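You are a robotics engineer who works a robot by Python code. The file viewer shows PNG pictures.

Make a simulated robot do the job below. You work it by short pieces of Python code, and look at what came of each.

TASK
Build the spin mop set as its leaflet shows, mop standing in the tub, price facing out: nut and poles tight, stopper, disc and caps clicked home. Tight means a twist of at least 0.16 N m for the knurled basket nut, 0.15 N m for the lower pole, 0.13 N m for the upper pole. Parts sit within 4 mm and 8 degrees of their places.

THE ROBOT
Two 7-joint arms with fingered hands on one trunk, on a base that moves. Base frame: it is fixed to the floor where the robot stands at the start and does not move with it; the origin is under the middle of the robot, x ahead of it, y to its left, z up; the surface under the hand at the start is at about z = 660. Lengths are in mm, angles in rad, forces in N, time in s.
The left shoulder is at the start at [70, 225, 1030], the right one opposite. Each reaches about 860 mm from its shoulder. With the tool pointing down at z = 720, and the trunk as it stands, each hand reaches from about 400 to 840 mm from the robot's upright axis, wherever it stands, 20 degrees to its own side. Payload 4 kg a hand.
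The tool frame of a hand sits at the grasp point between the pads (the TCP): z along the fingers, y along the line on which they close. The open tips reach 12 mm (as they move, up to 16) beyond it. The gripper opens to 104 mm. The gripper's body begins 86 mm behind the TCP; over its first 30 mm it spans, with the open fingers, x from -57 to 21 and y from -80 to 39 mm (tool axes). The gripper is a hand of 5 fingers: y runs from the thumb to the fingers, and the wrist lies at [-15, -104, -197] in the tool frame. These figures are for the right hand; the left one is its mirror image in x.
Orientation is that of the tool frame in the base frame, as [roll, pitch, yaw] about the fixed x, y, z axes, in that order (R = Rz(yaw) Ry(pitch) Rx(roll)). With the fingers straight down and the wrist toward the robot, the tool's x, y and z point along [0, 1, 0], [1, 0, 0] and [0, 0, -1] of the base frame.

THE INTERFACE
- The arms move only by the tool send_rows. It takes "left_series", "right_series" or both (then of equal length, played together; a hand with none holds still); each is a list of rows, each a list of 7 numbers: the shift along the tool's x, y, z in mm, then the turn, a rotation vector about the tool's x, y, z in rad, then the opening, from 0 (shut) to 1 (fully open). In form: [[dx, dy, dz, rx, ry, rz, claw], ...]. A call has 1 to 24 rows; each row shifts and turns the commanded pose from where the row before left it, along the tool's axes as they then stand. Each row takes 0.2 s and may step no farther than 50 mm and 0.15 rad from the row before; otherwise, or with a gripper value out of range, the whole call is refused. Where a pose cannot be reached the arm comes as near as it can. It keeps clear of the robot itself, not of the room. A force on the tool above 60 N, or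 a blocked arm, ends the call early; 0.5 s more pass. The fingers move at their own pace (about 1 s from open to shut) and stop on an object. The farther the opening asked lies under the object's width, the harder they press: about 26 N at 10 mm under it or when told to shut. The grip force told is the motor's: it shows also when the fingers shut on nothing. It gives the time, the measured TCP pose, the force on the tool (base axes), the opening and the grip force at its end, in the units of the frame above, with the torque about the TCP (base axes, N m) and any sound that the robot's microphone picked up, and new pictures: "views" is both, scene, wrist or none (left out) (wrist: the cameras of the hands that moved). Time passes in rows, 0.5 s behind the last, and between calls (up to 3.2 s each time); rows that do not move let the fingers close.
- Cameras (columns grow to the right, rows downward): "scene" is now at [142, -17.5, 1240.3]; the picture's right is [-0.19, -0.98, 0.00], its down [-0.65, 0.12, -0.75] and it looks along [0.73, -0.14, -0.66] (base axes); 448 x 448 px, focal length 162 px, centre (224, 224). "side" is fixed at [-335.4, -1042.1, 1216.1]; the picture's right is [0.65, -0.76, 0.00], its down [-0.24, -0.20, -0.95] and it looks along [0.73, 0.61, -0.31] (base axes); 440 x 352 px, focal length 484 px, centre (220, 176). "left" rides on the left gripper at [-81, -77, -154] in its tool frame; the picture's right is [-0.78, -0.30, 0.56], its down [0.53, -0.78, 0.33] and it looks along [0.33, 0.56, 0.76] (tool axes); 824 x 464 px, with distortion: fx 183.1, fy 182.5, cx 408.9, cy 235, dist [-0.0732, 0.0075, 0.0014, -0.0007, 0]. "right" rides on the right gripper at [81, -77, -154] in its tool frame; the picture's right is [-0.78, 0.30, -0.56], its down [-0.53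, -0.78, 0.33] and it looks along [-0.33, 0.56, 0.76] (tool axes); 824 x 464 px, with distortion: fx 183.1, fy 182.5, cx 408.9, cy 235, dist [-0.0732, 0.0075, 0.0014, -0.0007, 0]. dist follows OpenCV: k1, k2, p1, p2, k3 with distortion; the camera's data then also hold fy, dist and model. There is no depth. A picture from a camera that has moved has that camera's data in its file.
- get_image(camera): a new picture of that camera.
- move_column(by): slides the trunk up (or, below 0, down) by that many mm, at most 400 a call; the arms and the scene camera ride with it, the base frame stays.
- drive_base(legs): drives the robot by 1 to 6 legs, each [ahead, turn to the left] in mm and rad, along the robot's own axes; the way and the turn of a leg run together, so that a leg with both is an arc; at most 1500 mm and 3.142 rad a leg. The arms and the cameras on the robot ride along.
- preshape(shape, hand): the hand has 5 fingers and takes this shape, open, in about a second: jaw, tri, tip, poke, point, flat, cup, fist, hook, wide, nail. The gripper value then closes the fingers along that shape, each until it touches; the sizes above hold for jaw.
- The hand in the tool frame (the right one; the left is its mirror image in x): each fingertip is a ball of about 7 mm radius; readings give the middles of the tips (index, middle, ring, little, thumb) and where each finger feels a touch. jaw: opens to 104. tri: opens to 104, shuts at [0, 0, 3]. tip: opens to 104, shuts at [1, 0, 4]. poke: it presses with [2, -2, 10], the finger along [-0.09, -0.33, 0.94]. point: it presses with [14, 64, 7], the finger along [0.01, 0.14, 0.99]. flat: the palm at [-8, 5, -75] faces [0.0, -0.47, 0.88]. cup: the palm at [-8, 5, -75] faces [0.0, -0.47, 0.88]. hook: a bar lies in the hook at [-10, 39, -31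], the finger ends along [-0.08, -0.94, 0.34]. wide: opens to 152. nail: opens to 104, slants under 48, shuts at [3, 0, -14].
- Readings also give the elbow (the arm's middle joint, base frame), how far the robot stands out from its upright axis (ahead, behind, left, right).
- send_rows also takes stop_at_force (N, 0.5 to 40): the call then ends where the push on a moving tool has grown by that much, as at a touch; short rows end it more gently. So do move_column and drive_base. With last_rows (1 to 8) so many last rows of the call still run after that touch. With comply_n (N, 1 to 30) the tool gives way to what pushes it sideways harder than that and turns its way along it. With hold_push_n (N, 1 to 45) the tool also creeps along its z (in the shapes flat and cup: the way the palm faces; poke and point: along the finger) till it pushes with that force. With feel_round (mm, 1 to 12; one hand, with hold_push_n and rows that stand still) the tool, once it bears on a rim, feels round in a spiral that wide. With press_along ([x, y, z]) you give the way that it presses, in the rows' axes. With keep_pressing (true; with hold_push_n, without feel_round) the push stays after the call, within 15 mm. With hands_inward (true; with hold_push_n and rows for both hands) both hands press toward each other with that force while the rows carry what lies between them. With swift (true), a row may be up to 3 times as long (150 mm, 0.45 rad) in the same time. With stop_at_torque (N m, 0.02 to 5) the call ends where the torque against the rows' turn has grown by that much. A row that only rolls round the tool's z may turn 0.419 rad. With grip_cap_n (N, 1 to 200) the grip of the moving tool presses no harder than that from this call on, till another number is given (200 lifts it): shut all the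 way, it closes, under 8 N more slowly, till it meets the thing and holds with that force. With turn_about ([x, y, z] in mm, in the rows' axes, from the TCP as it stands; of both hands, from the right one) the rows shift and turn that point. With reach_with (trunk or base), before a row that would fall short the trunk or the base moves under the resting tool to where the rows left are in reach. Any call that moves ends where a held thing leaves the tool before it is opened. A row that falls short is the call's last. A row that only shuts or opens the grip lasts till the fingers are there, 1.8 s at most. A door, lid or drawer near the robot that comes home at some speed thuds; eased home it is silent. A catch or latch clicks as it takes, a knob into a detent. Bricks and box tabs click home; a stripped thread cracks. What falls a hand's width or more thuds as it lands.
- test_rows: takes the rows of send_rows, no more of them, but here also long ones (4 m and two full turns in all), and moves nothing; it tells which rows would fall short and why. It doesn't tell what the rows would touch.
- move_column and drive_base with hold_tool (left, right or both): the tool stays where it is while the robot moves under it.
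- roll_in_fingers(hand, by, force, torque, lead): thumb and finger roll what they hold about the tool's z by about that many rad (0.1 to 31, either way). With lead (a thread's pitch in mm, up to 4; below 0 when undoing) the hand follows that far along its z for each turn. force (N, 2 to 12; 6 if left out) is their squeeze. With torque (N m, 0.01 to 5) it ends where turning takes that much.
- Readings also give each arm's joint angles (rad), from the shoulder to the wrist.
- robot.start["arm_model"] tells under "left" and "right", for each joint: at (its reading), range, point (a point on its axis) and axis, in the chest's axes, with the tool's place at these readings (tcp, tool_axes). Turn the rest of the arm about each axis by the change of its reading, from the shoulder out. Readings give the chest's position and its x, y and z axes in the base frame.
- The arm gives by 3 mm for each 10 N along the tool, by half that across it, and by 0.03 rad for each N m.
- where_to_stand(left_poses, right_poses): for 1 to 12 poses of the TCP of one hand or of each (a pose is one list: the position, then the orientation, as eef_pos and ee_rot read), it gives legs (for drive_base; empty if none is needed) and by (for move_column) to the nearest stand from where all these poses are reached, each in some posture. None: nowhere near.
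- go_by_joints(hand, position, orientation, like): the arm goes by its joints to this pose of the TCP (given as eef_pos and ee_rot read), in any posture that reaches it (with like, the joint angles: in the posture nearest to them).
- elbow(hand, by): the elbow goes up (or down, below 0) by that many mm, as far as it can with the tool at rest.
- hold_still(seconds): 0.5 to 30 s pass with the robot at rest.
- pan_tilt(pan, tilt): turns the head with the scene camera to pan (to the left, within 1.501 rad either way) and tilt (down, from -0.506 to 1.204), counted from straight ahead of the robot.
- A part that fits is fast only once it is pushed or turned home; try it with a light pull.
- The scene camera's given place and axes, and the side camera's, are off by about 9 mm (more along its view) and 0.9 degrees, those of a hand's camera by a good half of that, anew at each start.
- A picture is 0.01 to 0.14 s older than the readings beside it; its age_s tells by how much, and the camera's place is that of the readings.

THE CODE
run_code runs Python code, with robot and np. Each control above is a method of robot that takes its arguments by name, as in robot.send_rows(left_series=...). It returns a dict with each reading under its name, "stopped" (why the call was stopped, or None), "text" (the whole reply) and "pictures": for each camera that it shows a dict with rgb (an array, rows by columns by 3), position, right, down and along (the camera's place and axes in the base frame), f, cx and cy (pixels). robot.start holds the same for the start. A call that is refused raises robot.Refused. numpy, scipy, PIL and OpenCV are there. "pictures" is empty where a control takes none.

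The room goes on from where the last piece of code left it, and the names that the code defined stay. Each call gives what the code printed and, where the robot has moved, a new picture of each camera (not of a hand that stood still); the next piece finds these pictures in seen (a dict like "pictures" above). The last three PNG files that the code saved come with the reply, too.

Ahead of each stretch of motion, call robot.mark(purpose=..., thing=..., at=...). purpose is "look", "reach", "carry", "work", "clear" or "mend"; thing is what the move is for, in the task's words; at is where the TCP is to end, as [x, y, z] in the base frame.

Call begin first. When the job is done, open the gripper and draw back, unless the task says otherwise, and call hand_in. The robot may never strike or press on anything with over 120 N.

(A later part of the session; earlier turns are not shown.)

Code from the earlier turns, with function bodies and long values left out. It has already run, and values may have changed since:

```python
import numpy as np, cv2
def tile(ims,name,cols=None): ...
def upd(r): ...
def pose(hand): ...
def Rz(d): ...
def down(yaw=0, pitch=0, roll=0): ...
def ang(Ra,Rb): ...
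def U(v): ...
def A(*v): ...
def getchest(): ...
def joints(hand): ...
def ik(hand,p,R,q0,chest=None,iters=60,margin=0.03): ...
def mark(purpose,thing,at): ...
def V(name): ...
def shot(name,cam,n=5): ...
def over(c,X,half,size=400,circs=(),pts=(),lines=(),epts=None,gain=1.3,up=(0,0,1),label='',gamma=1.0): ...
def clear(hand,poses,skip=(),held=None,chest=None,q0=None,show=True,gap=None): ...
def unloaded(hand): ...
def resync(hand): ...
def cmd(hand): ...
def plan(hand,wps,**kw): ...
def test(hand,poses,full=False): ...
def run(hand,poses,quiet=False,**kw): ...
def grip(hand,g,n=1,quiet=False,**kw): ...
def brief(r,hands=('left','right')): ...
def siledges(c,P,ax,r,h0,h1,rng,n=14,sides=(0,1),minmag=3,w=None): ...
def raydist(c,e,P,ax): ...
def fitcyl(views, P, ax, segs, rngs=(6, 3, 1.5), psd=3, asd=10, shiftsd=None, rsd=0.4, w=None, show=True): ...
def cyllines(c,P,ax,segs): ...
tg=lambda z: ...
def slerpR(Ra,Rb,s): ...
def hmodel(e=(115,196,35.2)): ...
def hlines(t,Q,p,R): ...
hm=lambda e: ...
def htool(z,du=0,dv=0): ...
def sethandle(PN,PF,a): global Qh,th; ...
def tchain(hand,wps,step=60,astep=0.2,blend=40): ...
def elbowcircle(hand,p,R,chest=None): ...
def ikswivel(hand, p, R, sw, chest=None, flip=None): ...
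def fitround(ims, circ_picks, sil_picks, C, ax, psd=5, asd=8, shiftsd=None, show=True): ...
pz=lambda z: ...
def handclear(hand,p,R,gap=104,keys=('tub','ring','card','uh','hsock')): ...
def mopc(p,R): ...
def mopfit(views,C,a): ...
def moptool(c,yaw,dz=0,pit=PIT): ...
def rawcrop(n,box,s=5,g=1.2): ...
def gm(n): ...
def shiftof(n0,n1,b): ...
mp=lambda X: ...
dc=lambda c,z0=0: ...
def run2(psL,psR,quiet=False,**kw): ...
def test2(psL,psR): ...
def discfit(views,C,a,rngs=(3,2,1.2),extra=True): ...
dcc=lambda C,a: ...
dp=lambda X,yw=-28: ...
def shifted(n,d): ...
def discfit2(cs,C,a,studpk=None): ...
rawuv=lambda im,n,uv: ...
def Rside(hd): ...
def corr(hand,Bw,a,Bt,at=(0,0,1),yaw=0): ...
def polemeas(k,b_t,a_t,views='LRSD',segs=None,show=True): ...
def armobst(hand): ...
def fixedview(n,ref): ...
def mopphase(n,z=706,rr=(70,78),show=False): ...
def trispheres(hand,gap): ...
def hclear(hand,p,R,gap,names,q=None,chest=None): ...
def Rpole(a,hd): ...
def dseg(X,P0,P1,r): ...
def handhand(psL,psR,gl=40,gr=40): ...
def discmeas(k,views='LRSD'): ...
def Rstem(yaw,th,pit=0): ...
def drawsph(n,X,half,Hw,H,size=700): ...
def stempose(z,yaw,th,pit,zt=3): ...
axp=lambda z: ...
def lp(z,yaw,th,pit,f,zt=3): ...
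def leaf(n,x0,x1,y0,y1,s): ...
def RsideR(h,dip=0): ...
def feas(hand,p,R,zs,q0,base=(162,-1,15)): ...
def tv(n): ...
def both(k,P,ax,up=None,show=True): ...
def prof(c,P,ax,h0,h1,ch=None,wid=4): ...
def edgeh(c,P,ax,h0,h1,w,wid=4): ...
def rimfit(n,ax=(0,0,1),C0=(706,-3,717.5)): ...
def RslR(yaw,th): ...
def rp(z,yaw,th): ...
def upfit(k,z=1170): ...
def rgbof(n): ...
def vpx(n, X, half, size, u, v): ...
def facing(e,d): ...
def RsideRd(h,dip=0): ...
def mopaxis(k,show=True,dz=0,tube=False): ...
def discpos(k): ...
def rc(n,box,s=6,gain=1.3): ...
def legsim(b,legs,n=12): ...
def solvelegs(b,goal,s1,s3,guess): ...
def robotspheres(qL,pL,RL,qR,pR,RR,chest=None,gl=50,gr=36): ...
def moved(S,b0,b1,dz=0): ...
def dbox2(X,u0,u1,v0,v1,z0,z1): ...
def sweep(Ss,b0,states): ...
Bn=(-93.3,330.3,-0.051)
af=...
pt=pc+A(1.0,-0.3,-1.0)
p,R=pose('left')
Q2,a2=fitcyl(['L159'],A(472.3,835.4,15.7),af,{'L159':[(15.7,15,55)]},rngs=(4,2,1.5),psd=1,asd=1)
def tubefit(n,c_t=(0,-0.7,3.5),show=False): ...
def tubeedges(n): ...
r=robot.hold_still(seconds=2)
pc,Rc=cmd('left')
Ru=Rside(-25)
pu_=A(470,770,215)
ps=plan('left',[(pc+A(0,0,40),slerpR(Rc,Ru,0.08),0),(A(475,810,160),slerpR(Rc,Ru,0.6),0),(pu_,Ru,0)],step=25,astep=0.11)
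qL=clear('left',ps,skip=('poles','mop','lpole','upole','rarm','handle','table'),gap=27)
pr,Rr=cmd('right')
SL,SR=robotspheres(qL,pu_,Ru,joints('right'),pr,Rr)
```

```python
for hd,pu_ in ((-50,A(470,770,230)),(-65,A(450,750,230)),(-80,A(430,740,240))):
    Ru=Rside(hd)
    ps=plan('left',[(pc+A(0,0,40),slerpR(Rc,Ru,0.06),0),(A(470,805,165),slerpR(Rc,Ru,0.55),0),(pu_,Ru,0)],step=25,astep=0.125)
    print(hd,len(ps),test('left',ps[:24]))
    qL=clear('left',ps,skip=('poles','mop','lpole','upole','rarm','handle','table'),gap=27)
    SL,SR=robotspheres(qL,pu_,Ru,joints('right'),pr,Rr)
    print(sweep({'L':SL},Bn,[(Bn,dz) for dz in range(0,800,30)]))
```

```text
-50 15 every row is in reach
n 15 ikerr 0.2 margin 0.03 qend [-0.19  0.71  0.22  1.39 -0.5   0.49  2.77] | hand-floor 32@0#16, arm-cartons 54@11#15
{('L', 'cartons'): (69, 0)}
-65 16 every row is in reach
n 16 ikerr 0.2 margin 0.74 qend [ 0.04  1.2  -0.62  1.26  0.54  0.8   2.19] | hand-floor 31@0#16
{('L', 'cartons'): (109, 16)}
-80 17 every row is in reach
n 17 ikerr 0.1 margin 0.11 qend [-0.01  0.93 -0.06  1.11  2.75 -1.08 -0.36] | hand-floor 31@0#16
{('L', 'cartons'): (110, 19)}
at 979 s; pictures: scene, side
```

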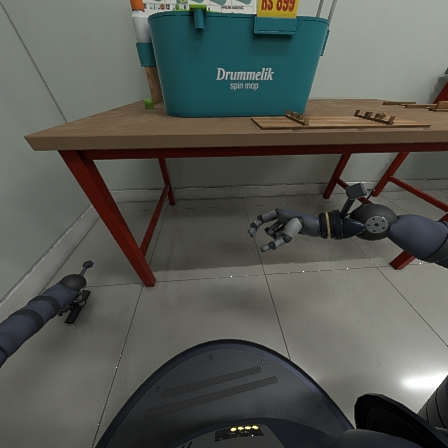

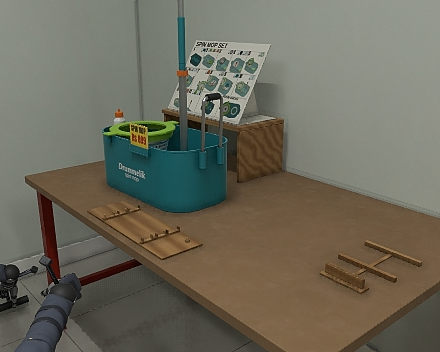

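```python
CAP=A(865,404,660)
for yw in (-40,-50,-60,-70,-80,-95,-110):
    print(yw,hclear('left',CAP+A(0,0,15),down(yw),46,['tub','holder','bottle','stand','leaflet','ring']), min(min(hclear('left',CAP+A(0,0,z),down(yw),46,['tub','holder','bottle','stand','leaflet','ring']).values()) for z in range(15,330,15)))
qr0=np.array([1.32,1.2,-1.25,1.92,2.08,-0.62,0.63]); ql0=np.array([1.3,0.3,-1.0,1.8,0.9,-0.6,2.1]); qc0=np.array([0.8,0.6,-1.2,1.2,0.4,-1.2,1.0])
for b in ((215,190,-20),(200,150,-10),(180,100,-10),(170,120,0),(200,150,-25)):
    print(b)
    print('  R hold',feas('right',A(708,-8,1171),RslR(25.5,60),(1150,1250,1400),qr0,base=b))
    print('  R hold y5',feas('right',A(708,-8,1171),RslR(5,60),(1150,1250,1400),qr0,base=b))
    print('  L tube',feas('left',A(707,-3,1430),Rside(-85),(1250,1350),ql0,base=b),'|',feas('left',A(707,-3,1275),Rside(-85),(1250,1350),ql0,base=b))
    print('  L cap',feas('left',CAP+A(0,0,15),down(-65),(1050,1100,1150,1200),qc0,base=b))
    print('  L capon',feas('left',A(707,-4,1375),down(-65),(1250,1350,1440),np.array([1.8,0.4,-1.2,1.8,0.9,-1.6,1.5]),base=b))
```

```text
-40 {'tub': 34, 'holder': 2, 'bottle': -12, 'stand': 61, 'leaflet': 123, 'ring': 43} -12
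-50 {'tub': 55, 'holder': 12, 'bottle': 9, 'stand': 58, 'leaflet': 120, 'ring': 63} 9
-60 {'tub': 61, 'holder': 29, 'bottle': 29, 'stand': 56, 'leaflet': 117, 'ring': 84} 29
-70 {'tub': 54, 'holder': 47, 'bottle': 49, 'stand': 57, 'leaflet': 115, 'ring': 104} 47
-80 {'tub': 49, 'holder': 66, 'bottle': 69, 'stand': 58, 'leaflet': 113, 'ring': 107} 49
-95 {'tub': 43, 'holder': 69, 'bottle': 78, 'stand': 61, 'leaflet': 107, 'ring': 105} 43
-110 {'tub': 41, 'holder': 63, 'bottle': 74, 'stand': 60, 'leaflet': 94, 'ring': 104} 41
(215, 190, -20)
  R hold 1150:0.52[1.5, 0.6, -1.1, 1.3, 2.3, -1.2, 0.3] 1250:0.54[1.4, 0.6, -1.2, 1.4, 2.3, -1.1, 0.2] 1400:0.56[1.1, 0.6, -1.2, 1.3, 2.3, -1.0, -0.1]
  R hold y5 1150:0.80[1.5, 0.8, -1.2, 1.7, 2.1, -0.8, 0.8] 1250:0.77[1.4, 0.8, -1.3, 1.7, 2.0, -0.7, 0.6] 1400:0.78[1.1, 0.8, -1.3, 1.6, 2.1, -0.5, 0.3]
  L tube 1250:0.37[1.4, 0.5, -0.8, 2.1, 0.5, -1.3, 2.5] 1350:0.24[1.1, 0.5, -0.8, 2.3, 0.3, -1.2, 2.5] | 1250:0.22[0.9, 0.5, -0.9, 2.3, 0.1, -1.1, 2.5] 1350:0.26[0.6, 0.5, -0.9, 2.3, -0.2, -0.9, 2.5]
  L cap 1050:0.94[0.9, 1.2, -1.2, 1.4, 1.9, -0.8, -0.9] 1100:0.88[0.8, 1.1, -1.2, 1.2, 2.0, -0.7, -1.1] 1150:0.75[0.8, 1.0, -1.2, 1.1, 2.1, -0.7, -1.2] 1200:0.56[0.7, 0.9, -1.2, 0.9, 2.1, -0.7, -1.4]
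  L capon 1250:0.39[2.0, 0.3, -1.1, 1.3, 1.6, -1.6, 0.4] 1350:0.53[1.8, 0.4, -1.2, 1.6, 1.5, -1.5, 0.5] 1440:0.67[1.6, 0.4, -1.3, 1.7, 1.4, -1.3, 0.5]
(200, 150, -10)
  R hold 1150:0.56[1.5, 0.8, -1.1, 1.5, 2.3, -1.1, 0.4] 1250:0.57[1.3, 0.8, -1.2, 1.6, 2.3, -1.0, 0.3] 1400:0.56[1.1, 0.8, -1.2, 1.5, 2.3, -0.9, -0.1]
  R hold y5 1150:0.67[1.6, 1.0, -1.2, 1.8, 2.0, -0.8, 0.9] 1250:0.61[1.4, 1.0, -1.3, 1.9, 1.9, -0.6, 0.8] 1400:0.71[1.1, 1.0, -1.4, 1.8, 2.0, -0.4, 0.4]
  L tube 1250:0.47[1.4, 0.4, -0.8, 2.0, 0.6, -1.1, 2.4] 1350:0.34[1.1, 0.4, -0.9, 2.2, 0.4, -1.0, 2.4] | 1250:0.32[1.0, 0.5, -0.9, 2.2, 0.2, -1.0, 2.4] 1350:0.36[0.7, 0.5, -0.9, 2.1, -0.0, -0.7, 2.4]
  L cap 1050:0.70[1.0, 0.9, -1.1, 1.0, 1.9, -1.0, -1.1] 1100:0.56[0.9, 0.8, -1.2, 0.9, 1.9, -0.9, -1.2] 1150:0.37[0.9, 0.7, -1.2, 0.7, 2.0, -0.9, -1.4] 1200:-0.00[0.9, 0.5, -1.1, 0.3, 2.0, -1.0, -1.6]
  L capon 1250:0.43[2.0, 0.1, -1.1, 1.2, 1.6, -1.6, 0.2] 1350:0.58[1.8, 0.3, -1.2, 1.5, 1.5, -1.4, 0.3] 1440:0.72[1.7, 0.3, -1.3, 1.6, 1.4, -1.3, 0.4]
(180, 100, -10)
  R hold 1150:0.63[1.5, 0.7, -1.2, 1.5, 2.2, -1.0, 0.5] 1250:0.64[1.3, 0.7, -1.2, 1.5, 2.2, -0.9, 0.3] 1400:0.62[1.1, 0.7, -1.3, 1.4, 2.2, -0.8, 0.0]
  R hold y5 1150:0.71[1.6, 0.8, -1.3, 1.8, 1.8, -0.7, 1.1] 1250:0.65[1.5, 0.9, -1.4, 1.9, 1.7, -0.5, 1.0] 1400:0.75[1.2, 0.8, -1.5, 1.8, 1.8, -0.3, 0.7]
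  L tube 1250:0.45[1.4, 0.6, -0.8, 2.1, 0.7, -1.0, 2.3] 1350:0.32[1.1, 0.6, -0.8, 2.2, 0.5, -0.9, 2.4] | 1250:0.30[1.0, 0.6, -0.8, 2.2, 0.4, -0.8, 2.4] 1350:0.35[0.7, 0.6, -0.8, 2.2, 0.1, -0.6, 2.3]
  L cap 1050:0.43[1.0, 0.8, -1.1, 0.8, 1.9, -1.1, -1.3] 1100:0.24[1.0, 0.7, -1.1, 0.6, 2.0, -1.1, -1.4] 1150:X2 1200:X27
  L capon 1250:0.40[1.9, 0.3, -1.1, 1.2, 1.7, -1.6, 0.1] 1350:0.56[1.8, 0.4, -1.1, 1.5, 1.6, -1.4, 0.2] 1440:0.71[1.6, 0.4, -1.2, 1.7, 1.5, -1.3, 0.3]
(170, 120, 0)
  R hold 1150:0.59[1.5, 1.0, -1.1, 1.6, 2.3, -1.0, 0.5] 1250:0.57[1.3, 1.0, -1.2, 1.7, 2.3, -0.9, 0.3] 1400:0.52[1.0, 0.9, -1.2, 1.6, 2.3, -0.8, -0.0]
  R hold y5 1150:0.61[1.6, 1.1, -1.3, 1.9, 1.9, -0.7, 1.0] 1250:0.55[1.4, 1.2, -1.3, 2.0, 1.8, -0.5, 0.9] 1400:0.66[1.1, 1.1, -1.4, 1.9, 1.9, -0.3, 0.5]
  L tube 1250:0.65[1.5, 0.3, -0.9, 1.9, 0.7, -0.9, 2.3] 1350:0.54[1.2, 0.3, -0.9, 2.0, 0.5, -0.8, 2.3] | 1250:0.52[1.0, 0.4, -1.0, 2.0, 0.4, -0.8, 2.3] 1350:0.56[0.8, 0.4, -1.0, 2.0, 0.2, -0.6, 2.2]
  L cap 1050:-0.15[1.2, 0.3, -1.1, 0.2, 1.8, -1.2, -1.5] 1100:X17 1150:X33 1200:X55
  L capon 1250:0.34[2.0, -0.1, -1.1, 0.9, 1.7, -1.5, -0.1] 1350:0.47[1.8, 0.1, -1.2, 1.2, 1.6, -1.4, 0.1] 1440:0.54[1.7, 0.1, -1.3, 1.4, 1.5, -1.2, 0.1]
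(200, 150, -25)
  R hold 1150:0.56[1.5, 0.4, -1.2, 1.2, 2.3, -1.2, 0.3] 1250:0.59[1.4, 0.4, -1.2, 1.3, 2.3, -1.1, 0.2] 1400:0.60[1.1, 0.4, -1.3, 1.2, 2.3, -1.0, -0.1]
  R hold y5 1150:0.85[1.6, 0.5, -1.2, 1.6, 2.0, -0.8, 0.8] 1250:0.87[1.4, 0.6, -1.3, 1.6, 2.0, -0.7, 0.7] 1400:0.88[1.1, 0.5, -1.4, 1.5, 2.0, -0.5, 0.4]
  L tube 1250:0.27[1.4, 0.7, -0.7, 2.2, 0.6, -1.3, 2.4] 1350:0.13[1.1, 0.8, -0.7, 2.4, 0.4, -1.2, 2.5] | 1250:0.10[0.9, 0.8, -0.7, 2.4, 0.2, -1.1, 2.5] 1350:0.15[0.5, 0.8, -0.7, 2.4, -0.1, -0.8, 2.5]
  L cap 1050:0.72[0.8, 1.3, -1.1, 1.3, 2.1, -0.8, -1.2] 1100:0.67[0.7, 1.3, -1.1, 1.2, 2.2, -0.8, -1.3] 1150:0.62[0.6, 1.1, -1.1, 1.0, 2.2, -0.8, -1.4] 1200:0.44[0.6, 1.0, -1.1, 0.8, 2.3, -0.8, -1.5]
  L capon 1250:0.33[1.9, 0.5, -1.0, 1.4, 1.6, -1.7, 0.4] 1350:0.49[1.8, 0.6, -1.1, 1.7, 1.5, -1.5, 0.4] 1440:0.64[1.6, 0.7, -1.2, 1.9, 1.4, -1.4, 0.5]
at 979 s; pictures: none, as the robot has not moved
```

```python
for b in ((215,190,-20),(230,205,-20),(235,200,-15),(240,220,-18)):
    print(b)
    print('  R hold',feas('right',A(708,-8,1171),RslR(15,60),(1220,1250),qr0,base=b))
    for hd in (-95,-110,-125):
        print('  L tube',hd,feas('left',A(707,-3,1430),Rside(hd),(1220,1250),ql0,base=b),'|',feas('left',A(707,-3,1275),Rside(hd),(1220,1250),ql0,base=b))
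    print('  L cap',feas('left',CAP+A(0,0,15),down(-65),(1200,1220,1250),qc0,base=b))
    print('  L capon',feas('left',A(707,-4,1385),down(-75),(1220,1250),np.array([1.8,0.4,-1.2,1.8,0.9,-1.6,1.5]),base=b))
```

```text
(215, 190, -20)
  R hold 1220:0.65[1.4, 0.7, -1.2, 1.6, 2.2, -0.9, 0.4] 1250:0.65[1.3, 0.7, -1.2, 1.6, 2.2, -0.9, 0.4]
  L tube -95 1220:0.48[1.5, 0.5, -0.8, 2.0, 0.8, -1.1, 2.3] 1250:0.42[1.4, 0.6, -0.8, 2.1, 0.7, -1.1, 2.3] | 1220:0.28[1.0, 0.6, -0.8, 2.2, 0.4, -0.9, 2.4] 1250:0.27[1.0, 0.6, -0.8, 2.2, 0.3, -0.9, 2.4]
  L tube -110 1220:0.62[1.5, 0.6, -0.8, 1.9, 1.2, -0.8, 2.0] 1250:0.56[1.4, 0.7, -0.8, 2.0, 1.1, -0.7, 2.0] | 1220:0.43[1.1, 0.7, -0.9, 2.1, 0.9, -0.5, 2.1] 1250:0.42[1.1, 0.8, -0.9, 2.1, 0.8, -0.5, 2.1]
  L tube -125 1220:0.82[1.5, 0.6, -0.9, 1.7, 1.8, -0.7, 1.4] 1250:0.76[1.5, 0.7, -0.9, 1.8, 1.8, -0.6, 1.4] | 1220:0.64[1.2, 0.8, -1.0, 1.9, 1.9, -0.4, 1.2] 1250:0.63[1.2, 0.8, -1.0, 1.9, 1.9, -0.4, 1.1]
  L cap 1200:0.56[0.7, 0.9, -1.2, 0.9, 2.1, -0.7, -1.4] 1220:0.46[0.7, 0.9, -1.1, 0.8, 2.1, -0.7, -1.4] 1250:0.27[0.7, 0.7, -1.1, 0.6, 2.2, -0.8, -1.6]
  L capon 1220:0.34[2.0, 0.2, -1.0, 1.1, 1.7, -1.7, 0.1] 1250:0.38[2.0, 0.2, -1.0, 1.2, 1.7, -1.6, 0.1]
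(230, 205, -20)
  R hold 1220:0.62[1.4, 0.8, -1.2, 1.6, 2.2, -0.9, 0.4] 1250:0.62[1.3, 0.8, -1.2, 1.6, 2.2, -0.9, 0.3]
  L tube -95 1220:0.47[1.5, 0.5, -0.8, 2.0, 0.7, -1.1, 2.4] 1250:0.41[1.4, 0.5, -0.8, 2.1, 0.7, -1.1, 2.4] | 1220:0.27[1.1, 0.6, -0.8, 2.2, 0.4, -1.0, 2.4] 1250:0.26[1.0, 0.6, -0.9, 2.3, 0.3, -0.9, 2.4]
  L tube -110 1220:0.60[1.5, 0.6, -0.8, 1.9, 1.1, -0.8, 2.1] 1250:0.54[1.4, 0.6, -0.8, 2.0, 1.1, -0.8, 2.1] | 1220:0.41[1.1, 0.7, -0.9, 2.1, 0.8, -0.6, 2.1] 1250:0.40[1.0, 0.7, -0.9, 2.1, 0.7, -0.5, 2.1]
  L tube -125 1220:0.79[1.6, 0.6, -0.9, 1.7, 1.7, -0.6, 1.5] 1250:0.73[1.5, 0.6, -0.9, 1.8, 1.7, -0.6, 1.5] | 1220:0.61[1.3, 0.8, -1.1, 1.9, 1.8, -0.3, 1.3] 1250:0.60[1.3, 0.8, -1.1, 1.9, 1.8, -0.3, 1.2]
  L cap 1200:0.67[0.7, 1.0, -1.2, 1.0, 2.1, -0.6, -1.3] 1220:0.59[0.7, 0.9, -1.2, 0.9, 2.1, -0.6, -1.4] 1250:0.43[0.6, 0.8, -1.1, 0.8, 2.2, -0.7, -1.5]
  L capon 1220:0.35[2.0, 0.2, -1.0, 1.1, 1.7, -1.7, 0.1] 1250:0.39[2.0, 0.2, -1.0, 1.2, 1.7, -1.6, 0.2]
(235, 200, -15)
  R hold 1220:0.62[1.4, 0.9, -1.2, 1.7, 2.2, -0.9, 0.4] 1250:0.62[1.3, 0.9, -1.2, 1.7, 2.2, -0.8, 0.4]
  L tube -95 1220:0.51[1.5, 0.4, -0.8, 2.0, 0.7, -1.1, 2.4] 1250:0.46[1.4, 0.4, -0.8, 2.1, 0.7, -1.1, 2.4] | 1220:0.32[1.1, 0.5, -0.9, 2.2, 0.4, -0.9, 2.4] 1250:0.31[1.0, 0.5, -0.9, 2.2, 0.3, -0.9, 2.4]
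  L tube -110 1220:0.64[1.5, 0.5, -0.9, 1.9, 1.1, -0.8, 2.1] 1250:0.59[1.5, 0.5, -0.9, 1.9, 1.1, -0.7, 2.1] | 1220:0.46[1.2, 0.6, -1.0, 2.1, 0.8, -0.6, 2.1] 1250:0.45[1.1, 0.6, -1.0, 2.1, 0.8, -0.5, 2.1]
  L tube -125 1220:0.84[1.6, 0.5, -0.9, 1.7, 1.8, -0.6, 1.5] 1250:0.79[1.5, 0.5, -1.0, 1.7, 1.8, -0.6, 1.4] | 1220:0.66[1.3, 0.6, -1.1, 1.9, 1.8, -0.4, 1.2] 1250:0.65[1.3, 0.6, -1.1, 1.9, 1.8, -0.3, 1.1]
  L cap 1200:0.61[0.8, 0.8, -1.3, 1.0, 2.0, -0.7, -1.3] 1220:0.52[0.7, 0.8, -1.2, 0.9, 2.1, -0.7, -1.3] 1250:0.35[0.7, 0.7, -1.2, 0.7, 2.1, -0.7, -1.5]
  L capon 1220:0.37[2.0, 0.1, -1.0, 1.0, 1.7, -1.6, 0.1] 1250:0.41[2.0, 0.1, -1.0, 1.2, 1.7, -1.6, 0.1]
(240, 220, -18)
  R hold 1220:0.59[1.4, 0.9, -1.2, 1.7, 2.3, -0.9, 0.4] 1250:0.59[1.3, 0.9, -1.2, 1.7, 2.3, -0.9, 0.3]
  L tube -95 1220:0.50[1.5, 0.4, -0.8, 2.0, 0.7, -1.1, 2.4] 1250:0.44[1.4, 0.4, -0.8, 2.1, 0.6, -1.1, 2.4] | 1220:0.31[1.1, 0.5, -0.9, 2.2, 0.3, -1.0, 2.4] 1250:0.30[1.0, 0.5, -0.9, 2.2, 0.2, -0.9, 2.4]
  L tube -110 1220:0.62[1.5, 0.5, -0.8, 1.9, 1.1, -0.8, 2.1] 1250:0.57[1.5, 0.5, -0.9, 1.9, 1.0, -0.8, 2.1] | 1220:0.44[1.1, 0.6, -0.9, 2.1, 0.7, -0.6, 2.2] 1250:0.43[1.1, 0.6, -0.9, 2.1, 0.7, -0.6, 2.2]
  L tube -125 1220:0.81[1.6, 0.5, -0.9, 1.7, 1.7, -0.6, 1.5] 1250:0.76[1.5, 0.6, -1.0, 1.8, 1.7, -0.6, 1.5] | 1220:0.63[1.3, 0.7, -1.1, 1.9, 1.7, -0.3, 1.4] 1250:0.62[1.3, 0.7, -1.2, 1.9, 1.7, -0.3, 1.3]
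  L cap 1200:0.72[0.7, 0.9, -1.3, 1.1, 2.0, -0.6, -1.2] 1220:0.63[0.7, 0.9, -1.3, 1.0, 2.1, -0.6, -1.3] 1250:0.48[0.7, 0.8, -1.2, 0.8, 2.1, -0.6, -1.4]
  L capon 1220:0.37[2.0, 0.1, -1.0, 1.0, 1.7, -1.6, 0.1] 1250:0.41[2.0, 0.1, -1.1, 1.2, 1.6, -1.6, 0.2]
at 979 s; pictures: none, as the robot has not moved
```

```python
pl,Rl=cmd('left'); pr,Rr=cmd('right')
SL,SR=robotspheres(joints('left'),pl,Rl,joints('right'),pr,Rr,gl=27)
print(sweep({'L':SL,'R':SR},Bn,[(Bn,dz) for dz in range(0,720,30)]))
mark('mend','black grip tube: bring it up from the floor',pl+A(0,0,700))
r=robot.move_column(by=400); upd(r); print(r['stopped']); brief(r,('left',))
if not r['stopped'] and r['left_finger_gap']>22:
    r=robot.move_column(by=300); upd(r); print(r['stopped']); brief(r)
resync('left'); resync('right')
shot('L162','left',6); print(tubefit('L162'),tubeedges('L162'))
```

```text
{('L', 'ttop'): (113, 14), ('L', 'floor'): (19, 0), ('R', 'ttop'): (48, 7)}
None
left p [472.9, 834.2, 430.2] z [0.005, -0.0, -1.0] yaw 79.3 F [-0.6, 0.8, -0.5] T [0.01, -0.04, 0.02] gap 24.0 gf 15.8
    q [0.693, 0.833, -1.03, 1.061, 0.468, -1.26, 1.838] t 984.3 chest z 931.4 touch [[-9.2, 14.7, 2.9], [7.8, 15.1, 3.0], None, None, [-0.1, -16.1, 4.1]]
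None
left p [472.8, 834.6, 729.7] z [0.003, 0.0, -1.0] yaw 79.4 F [0.4, -0.3, 0.8] T [0.03, -0.01, 0.02] gap 24.1 gf 16.0
    q [0.691, 0.829, -1.025, 1.054, 0.466, -1.257, 1.834] t 988.3 chest z 1230.9 touch [[-9.5, 15.3, 3.3], [7.5, 15.2, 3.0], None, None, [0.9, -15.9, 4.7]]
right p [301.8, 160.4, 1145.7] z [-0.115, 0.86, -0.497] yaw 7.6 F [-0.5, 0.1, -0.1] T [-0.02, -0.01, -0.04] gap 38.0 gf 0.0
    q [1.182, 1.524, -1.173, 2.33, 2.044, -0.487, 0.716] t 988.3 chest z 1230.9
(array([ 0.  , -1.15,  3.93]), array([-1.  ,  0.02,  0.  ])) [np.float64(-16.9), np.float64(14.4), np.float64(-17.2), np.float64(15.8)]
at 988 s; pictures: scene, right, left, side
```

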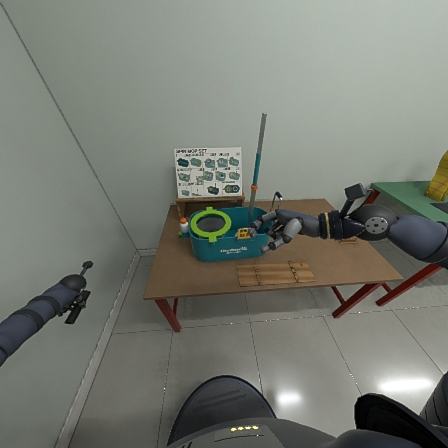

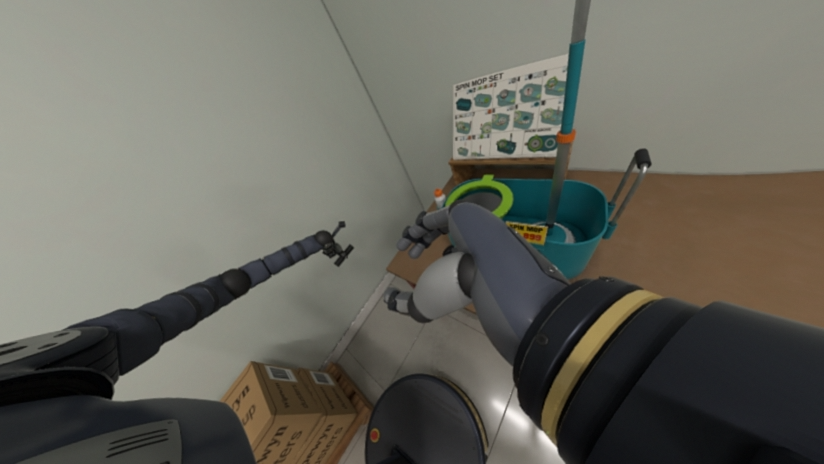

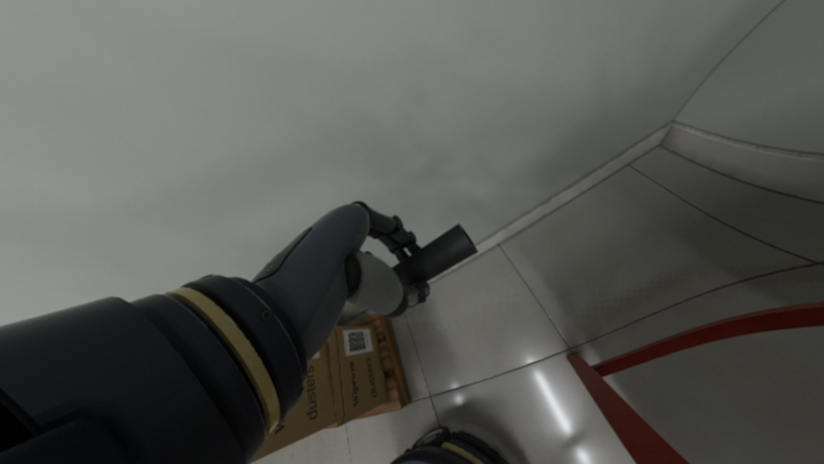

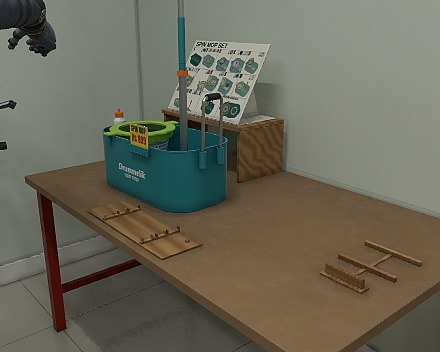

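```python
pl,Rl=cmd('left'); pr,Rr=cmd('right')
ch=getchest(); Bn=(-93.3,330.3,-0.051); BF=(238,215,np.radians(-19))
def tonow(p,R):
    D=Rz(np.degrees(Bn[2]-BF[2])); return A(Bn[0],Bn[1],0)+D@(p-A(BF[0],BF[1],0)),D@R
pS,RS=tonow(A(715,80,1440),Rside(-105)); print(pS,np.degrees(ang(Rl,RS)) if ang(Rl,RS)<4 else ang(Rl,RS))
for k1,k2 in ((0.25,0.65),(0.15,0.5),(0.35,0.75)):
    ps=plan('left',[(A(490,760,950),slerpR(Rl,RS,k1),0),(A(470,560,1250),slerpR(Rl,RS,k2),0),(pS,RS,0)],n=24)
    print(test('left',ps)); q=joints('left'); Qs=[]
    for p,R,g in ps:
        q,e=ik('left',p,R,q,ch); Qs.append(q.copy())
    print(np.round(Qs[3::4],2))
```

```text
[ 402.43  332.68 1440.  ] 113.39038516648091
every row is in reach
[[ 0.69  1.11 -0.89  1.54  0.68 -1.29  1.8 ]
 [ 0.75  1.3  -0.73  1.82  0.99 -1.23  1.73]
 [ 0.86  1.33 -0.59  1.98  1.25 -1.19  1.71]
 [ 1.05  1.18 -0.48  2.02  1.39 -1.21  1.74]
 [ 1.2   0.93 -0.48  2.1   1.32 -1.13  1.91]
 [ 1.34  0.63 -0.54  2.07  1.13 -1.01  2.03]]
every row is in reach
[[ 0.74  1.05 -0.92  1.51  0.62 -1.43  1.81]
 [ 0.87  1.16 -0.78  1.8   0.84 -1.55  1.78]
 [ 1.02  1.14 -0.62  1.97  1.07 -1.63  1.8 ]
 [ 1.23  0.98 -0.52  1.99  1.21 -1.68  1.85]
 [ 1.25  0.79 -0.4   2.08  1.24 -1.42  1.95]
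 [ 1.27  0.52 -0.42  2.07  1.09 -1.13  1.96]]
every row is in reach
[[ 0.63  1.17 -0.87  1.56  0.75 -1.13  1.77]
 [ 0.65  1.41 -0.72  1.8   1.15 -0.91  1.62]
 [ 0.74  1.46 -0.6   1.95  1.44 -0.84  1.55]
 [ 0.93  1.29 -0.49  2.    1.56 -0.89  1.58]
 [ 1.18  1.   -0.53  2.1   1.37 -0.95  1.86]
 [ 1.38  0.69 -0.61  2.07  1.15 -0.95  2.06]]
at 988 s; pictures: scene, side
```

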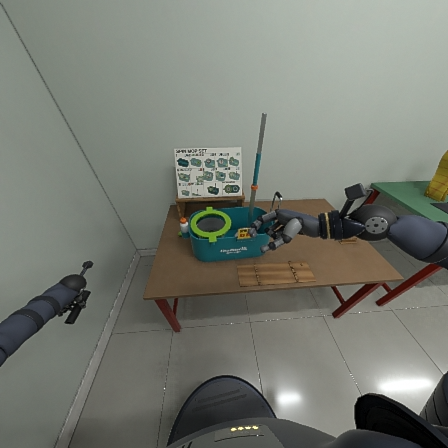

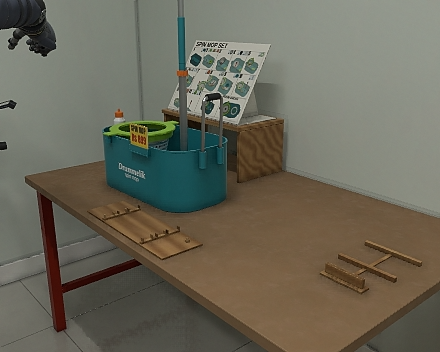

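```python
ps=plan('left',[(A(490,760,950),slerpR(Rl,RS,0.22),0),(A(470,560,1250),slerpR(Rl,RS,0.6),0),(pS,RS,0)],n=34)
qL=clear('left',ps,skip=('poles','mop','lpole','upole','rarm','handle'),gap=27)
mark('mend','black grip tube: carry it back up to the pole',pS)
r=run('left',ps[:17])
shot('L163','left',3); print(tubefit('L163'),tubeedges('L163'))
if not r['stopped'] and r['left_finger_gap']>23.3:
    r=run('left',ps[17:])
    shot('L164','left',5); print(tubefit('L164'),tubeedges('L164'))
```

```text
n 34 ikerr 0.0 margin 0.42 qend [ 1.32  0.6  -0.5   2.07  1.12 -1.05  2.01] | 
  | left joints allow a turn about the tool's z of: [0.873, -1.745]
left p [476.8, 641.1, 1131.8] z [0.291, -0.614, -0.734] yaw 44.7 F [-1.1, 0.7, 0.0] T [-0.02, 0.0, 0.02] gap 24.0 gf 15.7
    q [0.925, 1.272, -0.586, 1.974, 1.203, -1.347, 1.735] t 992.3 chest z 1229.6 touch [[-8.5, 15.1, 2.8], [8.6, 15.1, 3.1], None, None, [0.3, -16.2, 3.9]]
    cmd [ 477.73  641.66 1130.62]
(array([-0.  , -0.97,  3.9 ]), array([-1.  ,  0.01,  0.02])) [np.float64(-16.8), np.float64(14.8), np.float64(-16.2), np.float64(16.5)]
  | left joints allow a turn about the tool's z of: [6.283, -2.269]
left p [401.3, 333.2, 1441.8] z [0.019, -1.0, -0.002] yaw 1.1 F [-0.2, 0.8, -0.4] T [-0.01, 0.01, 0.0] gap 24.0 gf 16.0
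    q [1.321, 0.602, -0.506, 2.065, 1.119, -1.047, 2.014] t 996.2 chest z 1233.6 touch [[-8.9, 14.3, 3.1], [7.9, 15.5, 2.4], None, None, [0.6, -15.7, 3.9]]
    cmd [ 401.71  333.01 1440.56]
(array([ 0.  , -1.  ,  4.08]), array([-1.  ,  0.02,  0.  ])) [np.float64(-16.9), np.float64(14.4), np.float64(-17.0), np.float64(16.0)]
at 996 s; pictures: scene, left, side
```

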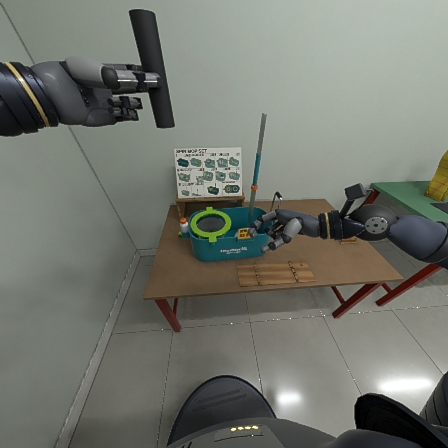

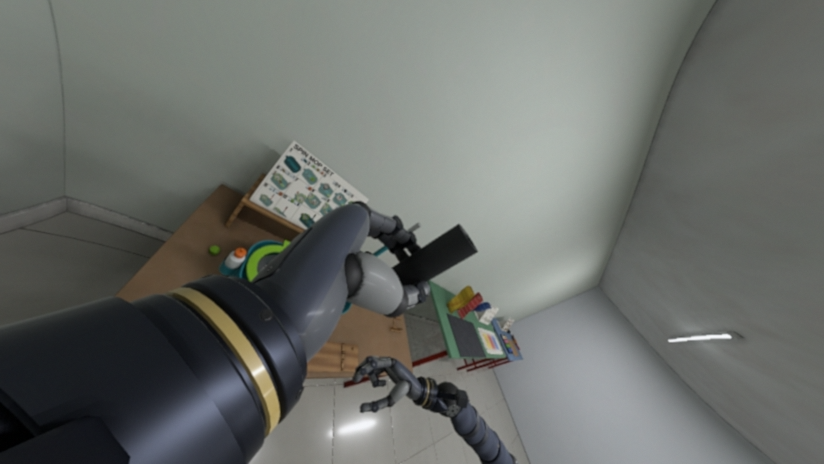

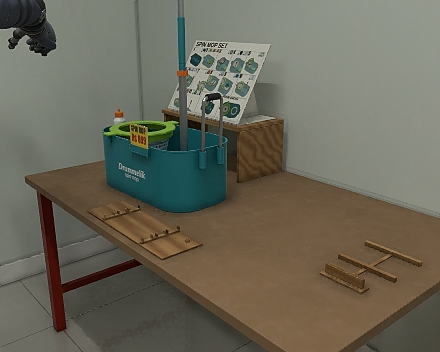

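```python
pl,Rl=cmd('left'); pr,Rr=cmd('right')
legs=solvelegs(Bn,BF,40,0,[-0.3,300]); print(legs)
if abs(legs[2][1])<0.04: legs=legs[:2]
st_=legsim(Bn,legs); print(st_[-1],np.degrees(st_[-1][2]))
SL,SR=robotspheres(joints('left'),pl,Rl,joints('right'),pr,Rr,gl=27)
ST=np.array([[*(pl+Rl@A(s,-1,4)),16] for s in np.linspace(-62,62,9)])
sw=sweep({'L':SL,'R':SR,'T':ST},Bn,[(b,0) for b in st_]); print(sw)
if min(v[0] for v in sw.values())>40:
    mark('carry','black grip tube',A(715,80,1440))
    r=robot.drive_base(legs=legs); upd(r); print(r['stopped'],r['robot x, y, heading']); brief(r)
    resync('left'); resync('right')
    for ch_,cam in (('L','left'),('R','right'),('S','scene'),('D','side')): shot(ch_+'165',cam,6)
    print(tubefit('L165'),tubeedges('L165'))
```

```text
[[40, -0.30094257892704973], [311.339369871725, 0.0], [0, 0.02033002104812709]]
(np.float64(238.00000000000142), np.float64(215.00000000000378), -0.35194257892704994) -20.164824403469826
{('L', 'fullpole'): (86, 23), ('R', 'fullpole'): (109, 23), ('T', 'fullpole'): (49, 23)}
Traceback (most recent call last):
  File "code337", line 11, in <module>
    r=robot.drive_base(legs=legs); upd(r); print(r['stopped'],r['robot x, y, heading']); brief(r)
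                                   ~~~^^^
IndexError: only integers, slices (`:`), ellipsis (`...`), numpy.newaxis (`None`) and integer or boolean arrays are valid indices
at 1000 s; pictures: scene, right, left, side
```

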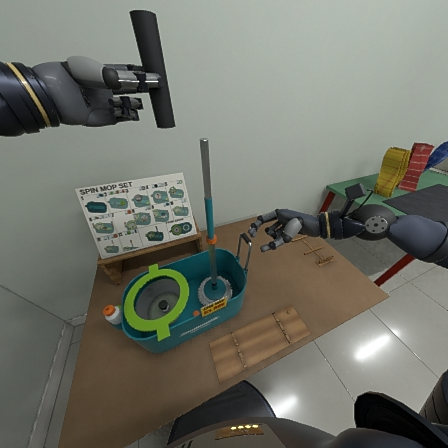

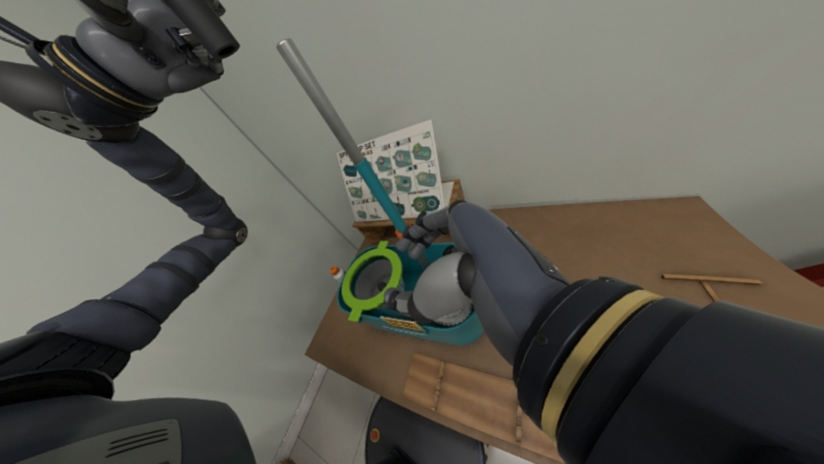

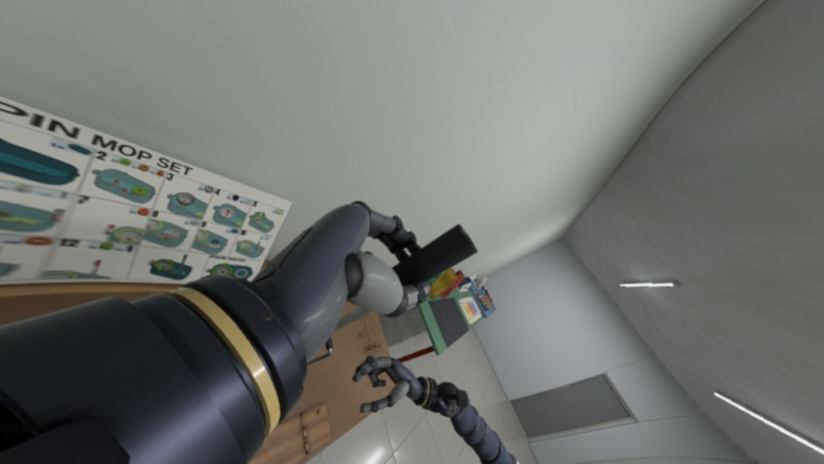

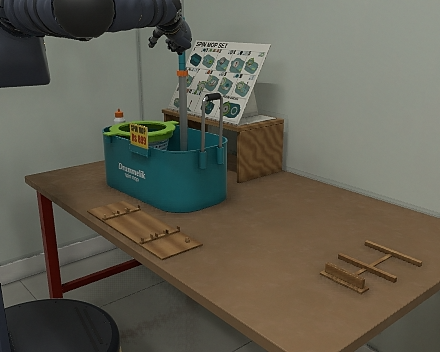

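```python
import dis
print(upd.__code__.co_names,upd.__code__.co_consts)
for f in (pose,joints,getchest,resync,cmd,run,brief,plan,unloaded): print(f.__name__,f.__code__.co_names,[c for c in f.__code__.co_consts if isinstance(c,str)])
ST={}
upd(r); print(ST.keys()); print(r['stopped']); print(r['text'][-500:])
```

```text
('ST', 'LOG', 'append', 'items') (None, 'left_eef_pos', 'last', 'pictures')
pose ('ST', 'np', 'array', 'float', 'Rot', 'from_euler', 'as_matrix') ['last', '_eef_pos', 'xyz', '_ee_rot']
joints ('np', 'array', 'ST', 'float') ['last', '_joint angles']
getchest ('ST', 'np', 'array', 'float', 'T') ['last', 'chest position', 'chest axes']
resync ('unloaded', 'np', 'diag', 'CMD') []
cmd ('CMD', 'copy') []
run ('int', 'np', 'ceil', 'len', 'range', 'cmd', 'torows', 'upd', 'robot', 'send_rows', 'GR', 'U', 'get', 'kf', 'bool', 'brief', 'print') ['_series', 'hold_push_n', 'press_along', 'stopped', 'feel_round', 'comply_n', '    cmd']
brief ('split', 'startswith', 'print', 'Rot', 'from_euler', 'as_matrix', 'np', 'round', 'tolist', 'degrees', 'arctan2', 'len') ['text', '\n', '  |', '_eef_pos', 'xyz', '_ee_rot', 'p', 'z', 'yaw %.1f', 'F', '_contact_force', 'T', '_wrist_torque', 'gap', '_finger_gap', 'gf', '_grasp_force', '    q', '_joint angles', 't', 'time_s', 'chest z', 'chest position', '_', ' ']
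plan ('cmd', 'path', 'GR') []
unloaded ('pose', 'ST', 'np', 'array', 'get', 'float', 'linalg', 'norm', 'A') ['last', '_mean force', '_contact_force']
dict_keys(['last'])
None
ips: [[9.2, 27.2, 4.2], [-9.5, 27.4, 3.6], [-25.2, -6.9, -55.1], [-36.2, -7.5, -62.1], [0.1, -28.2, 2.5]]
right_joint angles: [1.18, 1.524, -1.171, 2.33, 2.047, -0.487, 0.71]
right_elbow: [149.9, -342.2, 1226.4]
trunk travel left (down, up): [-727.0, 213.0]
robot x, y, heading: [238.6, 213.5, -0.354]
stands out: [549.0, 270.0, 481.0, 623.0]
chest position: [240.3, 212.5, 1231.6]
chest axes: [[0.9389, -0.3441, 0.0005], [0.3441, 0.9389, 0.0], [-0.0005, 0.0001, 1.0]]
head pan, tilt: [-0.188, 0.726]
at 1000 s; pictures: none, as the robot has not moved
```

```python
resync('left'); resync('right'); brief(r)
for ch_,cam in (('L','left'),('R','right'),('S','scene'),('D','side')): shot(ch_+'165',cam,6)
print(tubefit('L165'),tubeedges('L165'))
Qp,ap=fitcyl(['R165','S165','D165'],A(707,-5,1170),A(0,0,1),{'S165':[(12,-400,-150),(10.2,-90,30),(9,60,170)],'R165':[(10.2,-60,30),(9,55,170)],'D165':[(12,-300,-130),(10.2,-100,-50)]},rngs=(6,3,1.5),psd=4,asd=0.5)
tile([over(V(n),A(707,-5,1300),110,600,gain=1.3,lines=cyllines(V(n),Qp,ap,[(10.2,-100,43),(9,43,182)]),circs=[(*(Qp+182*ap),9,ap),(*(Qp+43*ap),10.2,ap)]) for n in ('R165','S165')],'a.png')
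print(pose('right'),pose('left'))
```

```text
left p [714.6, 69.3, 1441.7] z [-0.277, -0.961, -0.001] yaw -16.1 F [-0.3, -0.4, -1.1] T [0.04, 0.03, 0.03] gap 24.0 gf 16.2
    q [1.319, 0.602, -0.506, 2.066, 1.117, -1.049, 2.014] t 999.9 chest z 1231.6 touch [[-8.8, 14.7, 3.5], [7.9, 15.9, 2.9], None, None, [0.0, -16.0, 3.1]]
right p [566.3, -68.0, 1147.5] z [0.145, 0.857, -0.495] yaw -9.7 F [-0.1, -1.4, 0.7] T [-0.01, -0.01, -0.02] gap 38.0 gf 0.1
    q [1.18, 1.524, -1.171, 2.33, 2.047, -0.487, 0.71] t 999.9 chest z 1231.6
(array([ 0.  , -1.  ,  4.15]), array([-1.  ,  0.01, -0.01])) [np.float64(-16.9), np.float64(14.1), np.float64(-17.1), np.float64(15.9)]
cyl [ 706.84   -3.01 1170.  ] [0.001, -0.003, 1.0] sd [1.61 1.77 0.09 0.05] shifts [[-0.1, 0.2, 0.0, -0.2], [-0.2, -0.4, -0.0, -0.3], [1.7, -1.7, -0.0, -0.2]] {('R165', 0): (25, 0.14), ('R165', 1): (27, 0.06), ('S165', 0): (26, 0.28), ('S165', 1): (28, 0.11), ('S165', 2): (28, 0.09), ('D165', 0): (23, 0.11), ('D165', 1): (25, 0.2)}
(array([ 566.3,  -68. , 1147.5]), array([[ 0.09,  0.99,  0.14],
       [ 0.49, -0.17,  0.86],
       [ 0.87, -0.  , -0.49]])) (array([ 714.6,   69.3, 1441.7]), array([[ 0.  ,  0.96, -0.28],
       [ 0.  , -0.28, -0.96],
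       [-1.  ,  0.  , -0.  ]]))
at 1000 s; pictures: a.png
```

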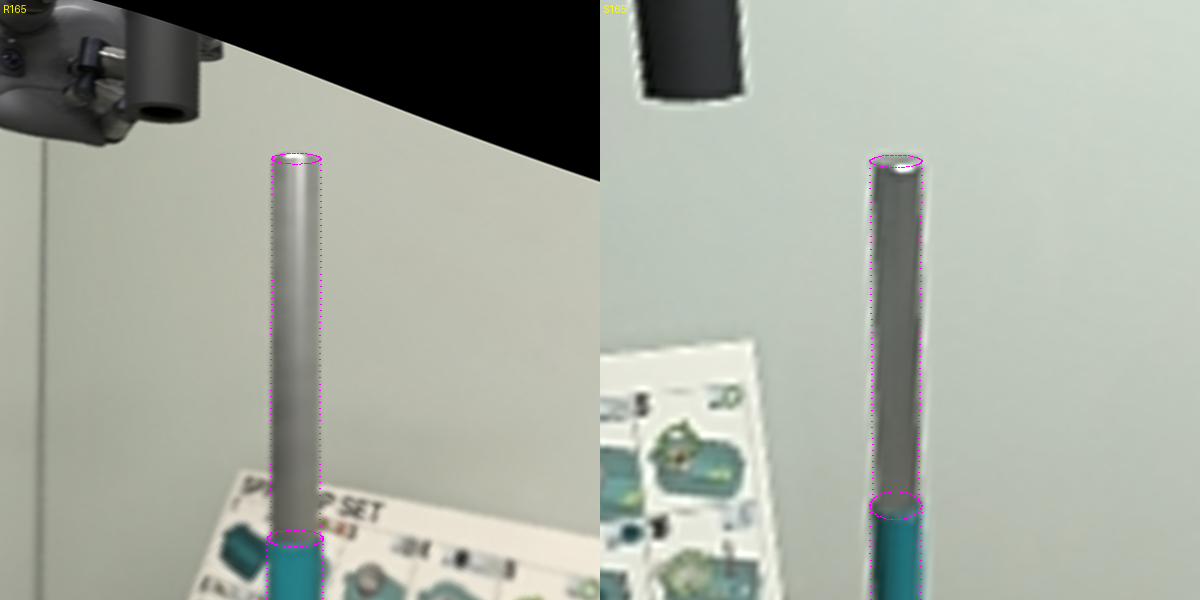

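```python
pr,Rr=cmd('right'); pl,Rl=cmd('left')
Rh=RslR(15,60); PHold=A(706.5,-4.3,1181)-3.6*Rh[:,2]
ps=plan('right',[(PHold-75*Rh[:,2]+A(-25,0,-10),slerpR(Rr,Rh,0.9),0.38),(PHold-50*Rh[:,2],Rh,0.38),(PHold-25*Rh[:,2],Rh,0.38)],step=28,blend=25)
print(len(ps),test('right',ps),[hclear('right',p,R,38,['fullpole'])['fullpole'] for p,R,g in ps],handhand([(pl,Rl,0)]*len(ps),ps))
mark('reach','upper pole (to steady the mop)',PHold)
r=run('right',ps)
for ch_,cam in (('R','right'),('S','scene')): shot(ch_+'166',cam,6)
Qp,ap=fitcyl(['R165','R166','S166'],A(707,-4,1170),A(0,0,1),{'S166':[(12,-400,-150),(10.2,-90,-20),(9,60,170)],'R165':[(10.2,-60,30),(9,55,170)],'R166':[(9,60,170)]},rngs=(5,3,1.5),psd=4,asd=0.3)
p,R=pose('right'); X=Qp+ap*11; print(R.T@(X-p))
```

```text
8 every row is in reach [97, 76, 56, 41, 33, 30, 18, 11] [304, 285, 266, 250, 236, 224, 209, 202]
  | right joints allow a turn about the tool's z of: [2.269, -1.745]
right p [715.5, -28.0, 1194.8] z [-0.224, 0.838, -0.498] yaw 14.9 F [0.5, 0.9, -0.1] T [0.0, -0.03, 0.02] gap 38.0 gf 0.1
    q [1.346, 0.794, -1.094, 1.58, 2.225, -1.025, 0.38] t 1002.1 chest z 1233.2
    cmd [ 713.85  -28.23 1195.06]
cyl [ 708.78   -1.84 1170.  ] [0.0, -0.003, 1.0] sd [0.67 1.11 0.09 0.05] shifts [[-0.2, 0.3, 0.0, -0.1], [0.3, -0.1, -0.0, -0.1], [-0.9, -1.8, -0.0, -0.3]] {('R165', 0): (24, 0.1), ('R165', 1): (27, 0.07), ('R166', 0): (28, 0.01), ('S166', 0): (28, 0.25), ('S166', 1): (28, 0.11), ('S166', 2): (26, 0.09)}
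[ 1.48  0.25 30.26]
at 1002 s; pictures: scene, right, side
```

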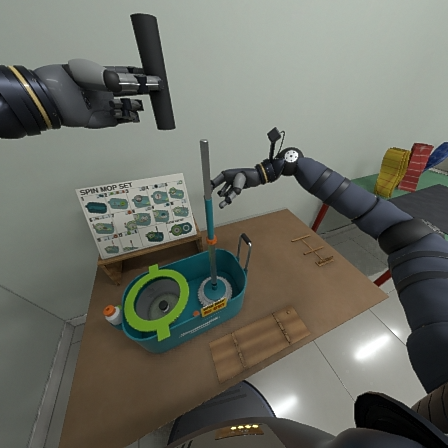

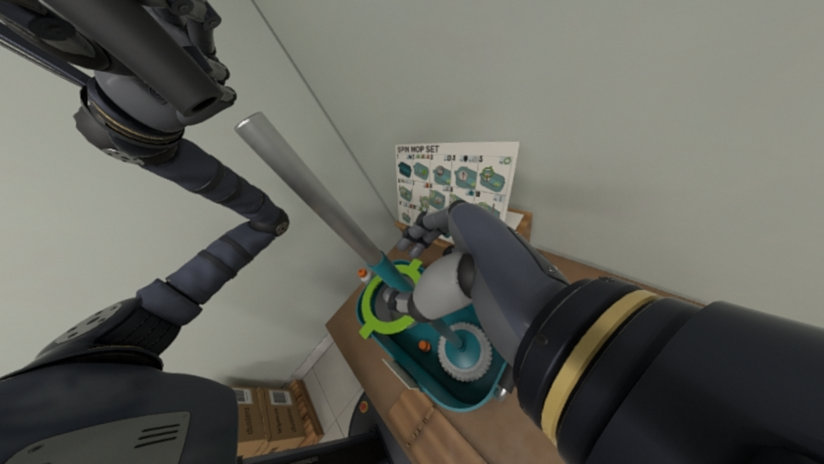

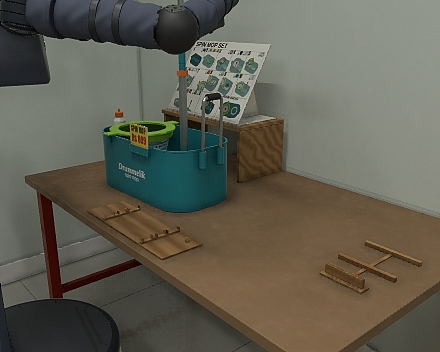

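```python
pr,Rr=cmd('right'); pl,Rl=cmd('left'); pm,Rm=pose('left')
pR=pr+Rr@A(0,-0.3,26.2)
tb_t=A(62.5,-1.6,4.0)
pL=A(708.3,-3.3,1352+12)-Rl@tb_t+(pl-pm)
psR=plan('right',[(pR,Rr,0.38)],n=5); psL=plan('left',[(pL+A(4,18,8),Rl,0),(pL,Rl,0)],n=5)
print(pL,test2(psL,psR))
mark('carry','black grip tube',pL)
r=run2(psL,psR)
shot('R167','right',5)
mark('reach','upper pole (to steady the mop)',pR)
r=grip('right',0,n=2,grip_cap_n=6)
print(r['right_fingertips'],r.get('right_touch'))
for ch_,cam in (('L','left'),('R','right'),('S','scene')): shot(ch_+'168',cam,6)
tile([over(V(n),A(707,-4,1355),45,500,gain=1.5) for n in ('R167','R168','S168')],'a.png',cols=3)
```

```text
[ 711.33    0.1  1426.4 ] every row is in reach
  | left joints allow a turn about the tool's z of: [6.283, -1.745]
  | right joints allow a turn about the tool's z of: [2.269, -1.92]
left p [709.9, -1.1, 1426.7] z [-0.277, -0.961, 0.001] yaw -16.1 F [-0.3, 0.4, -0.3] T [-0.01, 0.02, -0.05] gap 24.5 gf 16.3
    q [1.326, 0.433, -0.625, 2.007, 0.909, -1.033, 2.075] t 1003.6 chest z 1233.2 touch [[-9.3, 15.3, 3.2], [9.2, 14.3, 3.5], None, None, [0.2, -16.4, 3.8]]
right p [708.5, -5.3, 1181.3] z [-0.224, 0.838, -0.498] yaw 14.9 F [-0.5, -0.5, -0.6] T [0.03, 0.02, 0.01] gap 38.0 gf 0.1
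    q [1.319, 0.794, -1.112, 1.651, 2.187, -0.96, 0.415] t 1003.6 chest z 1233.2
    cmd [ 710.82   -0.33 1426.55] [ 708.13   -5.81 1181.61]
  | right joints allow a turn about the tool's z of: [2.269, -1.92]
right p [708.6, -5.5, 1181.2] z [-0.224, 0.838, -0.498] yaw 14.9 F [0.4, -0.3, -0.1] T [0.01, -0.03, 0.0] gap 15.1 gf 6.0
    q [1.319, 0.794, -1.112, 1.649, 2.187, -0.96, 0.417] t 1005.5 chest z 1233.2 mean force [0.27, 0.07, 0.03] touch [[8.3, 8.5, 3.5], [-7.9, 9.5, 4.7], None, None, [-0.2, -11.1, 4.0]]
    cmd [ 708.3    -5.7  1181.46]
[[9.0, 13.6, 4.4], [-8.4, 14.3, 4.4], [-25.3, -6.9, -61.1], [-37.0, -8.1, -67.1], [0.2, -17.8, 2.5]] [[8.3, 8.5, 3.5], [-7.9, 9.5, 4.7], None, None, [-0.2, -11.1, 4.0]]
at 1006 s; pictures: scene, right, left, side, a.png
```

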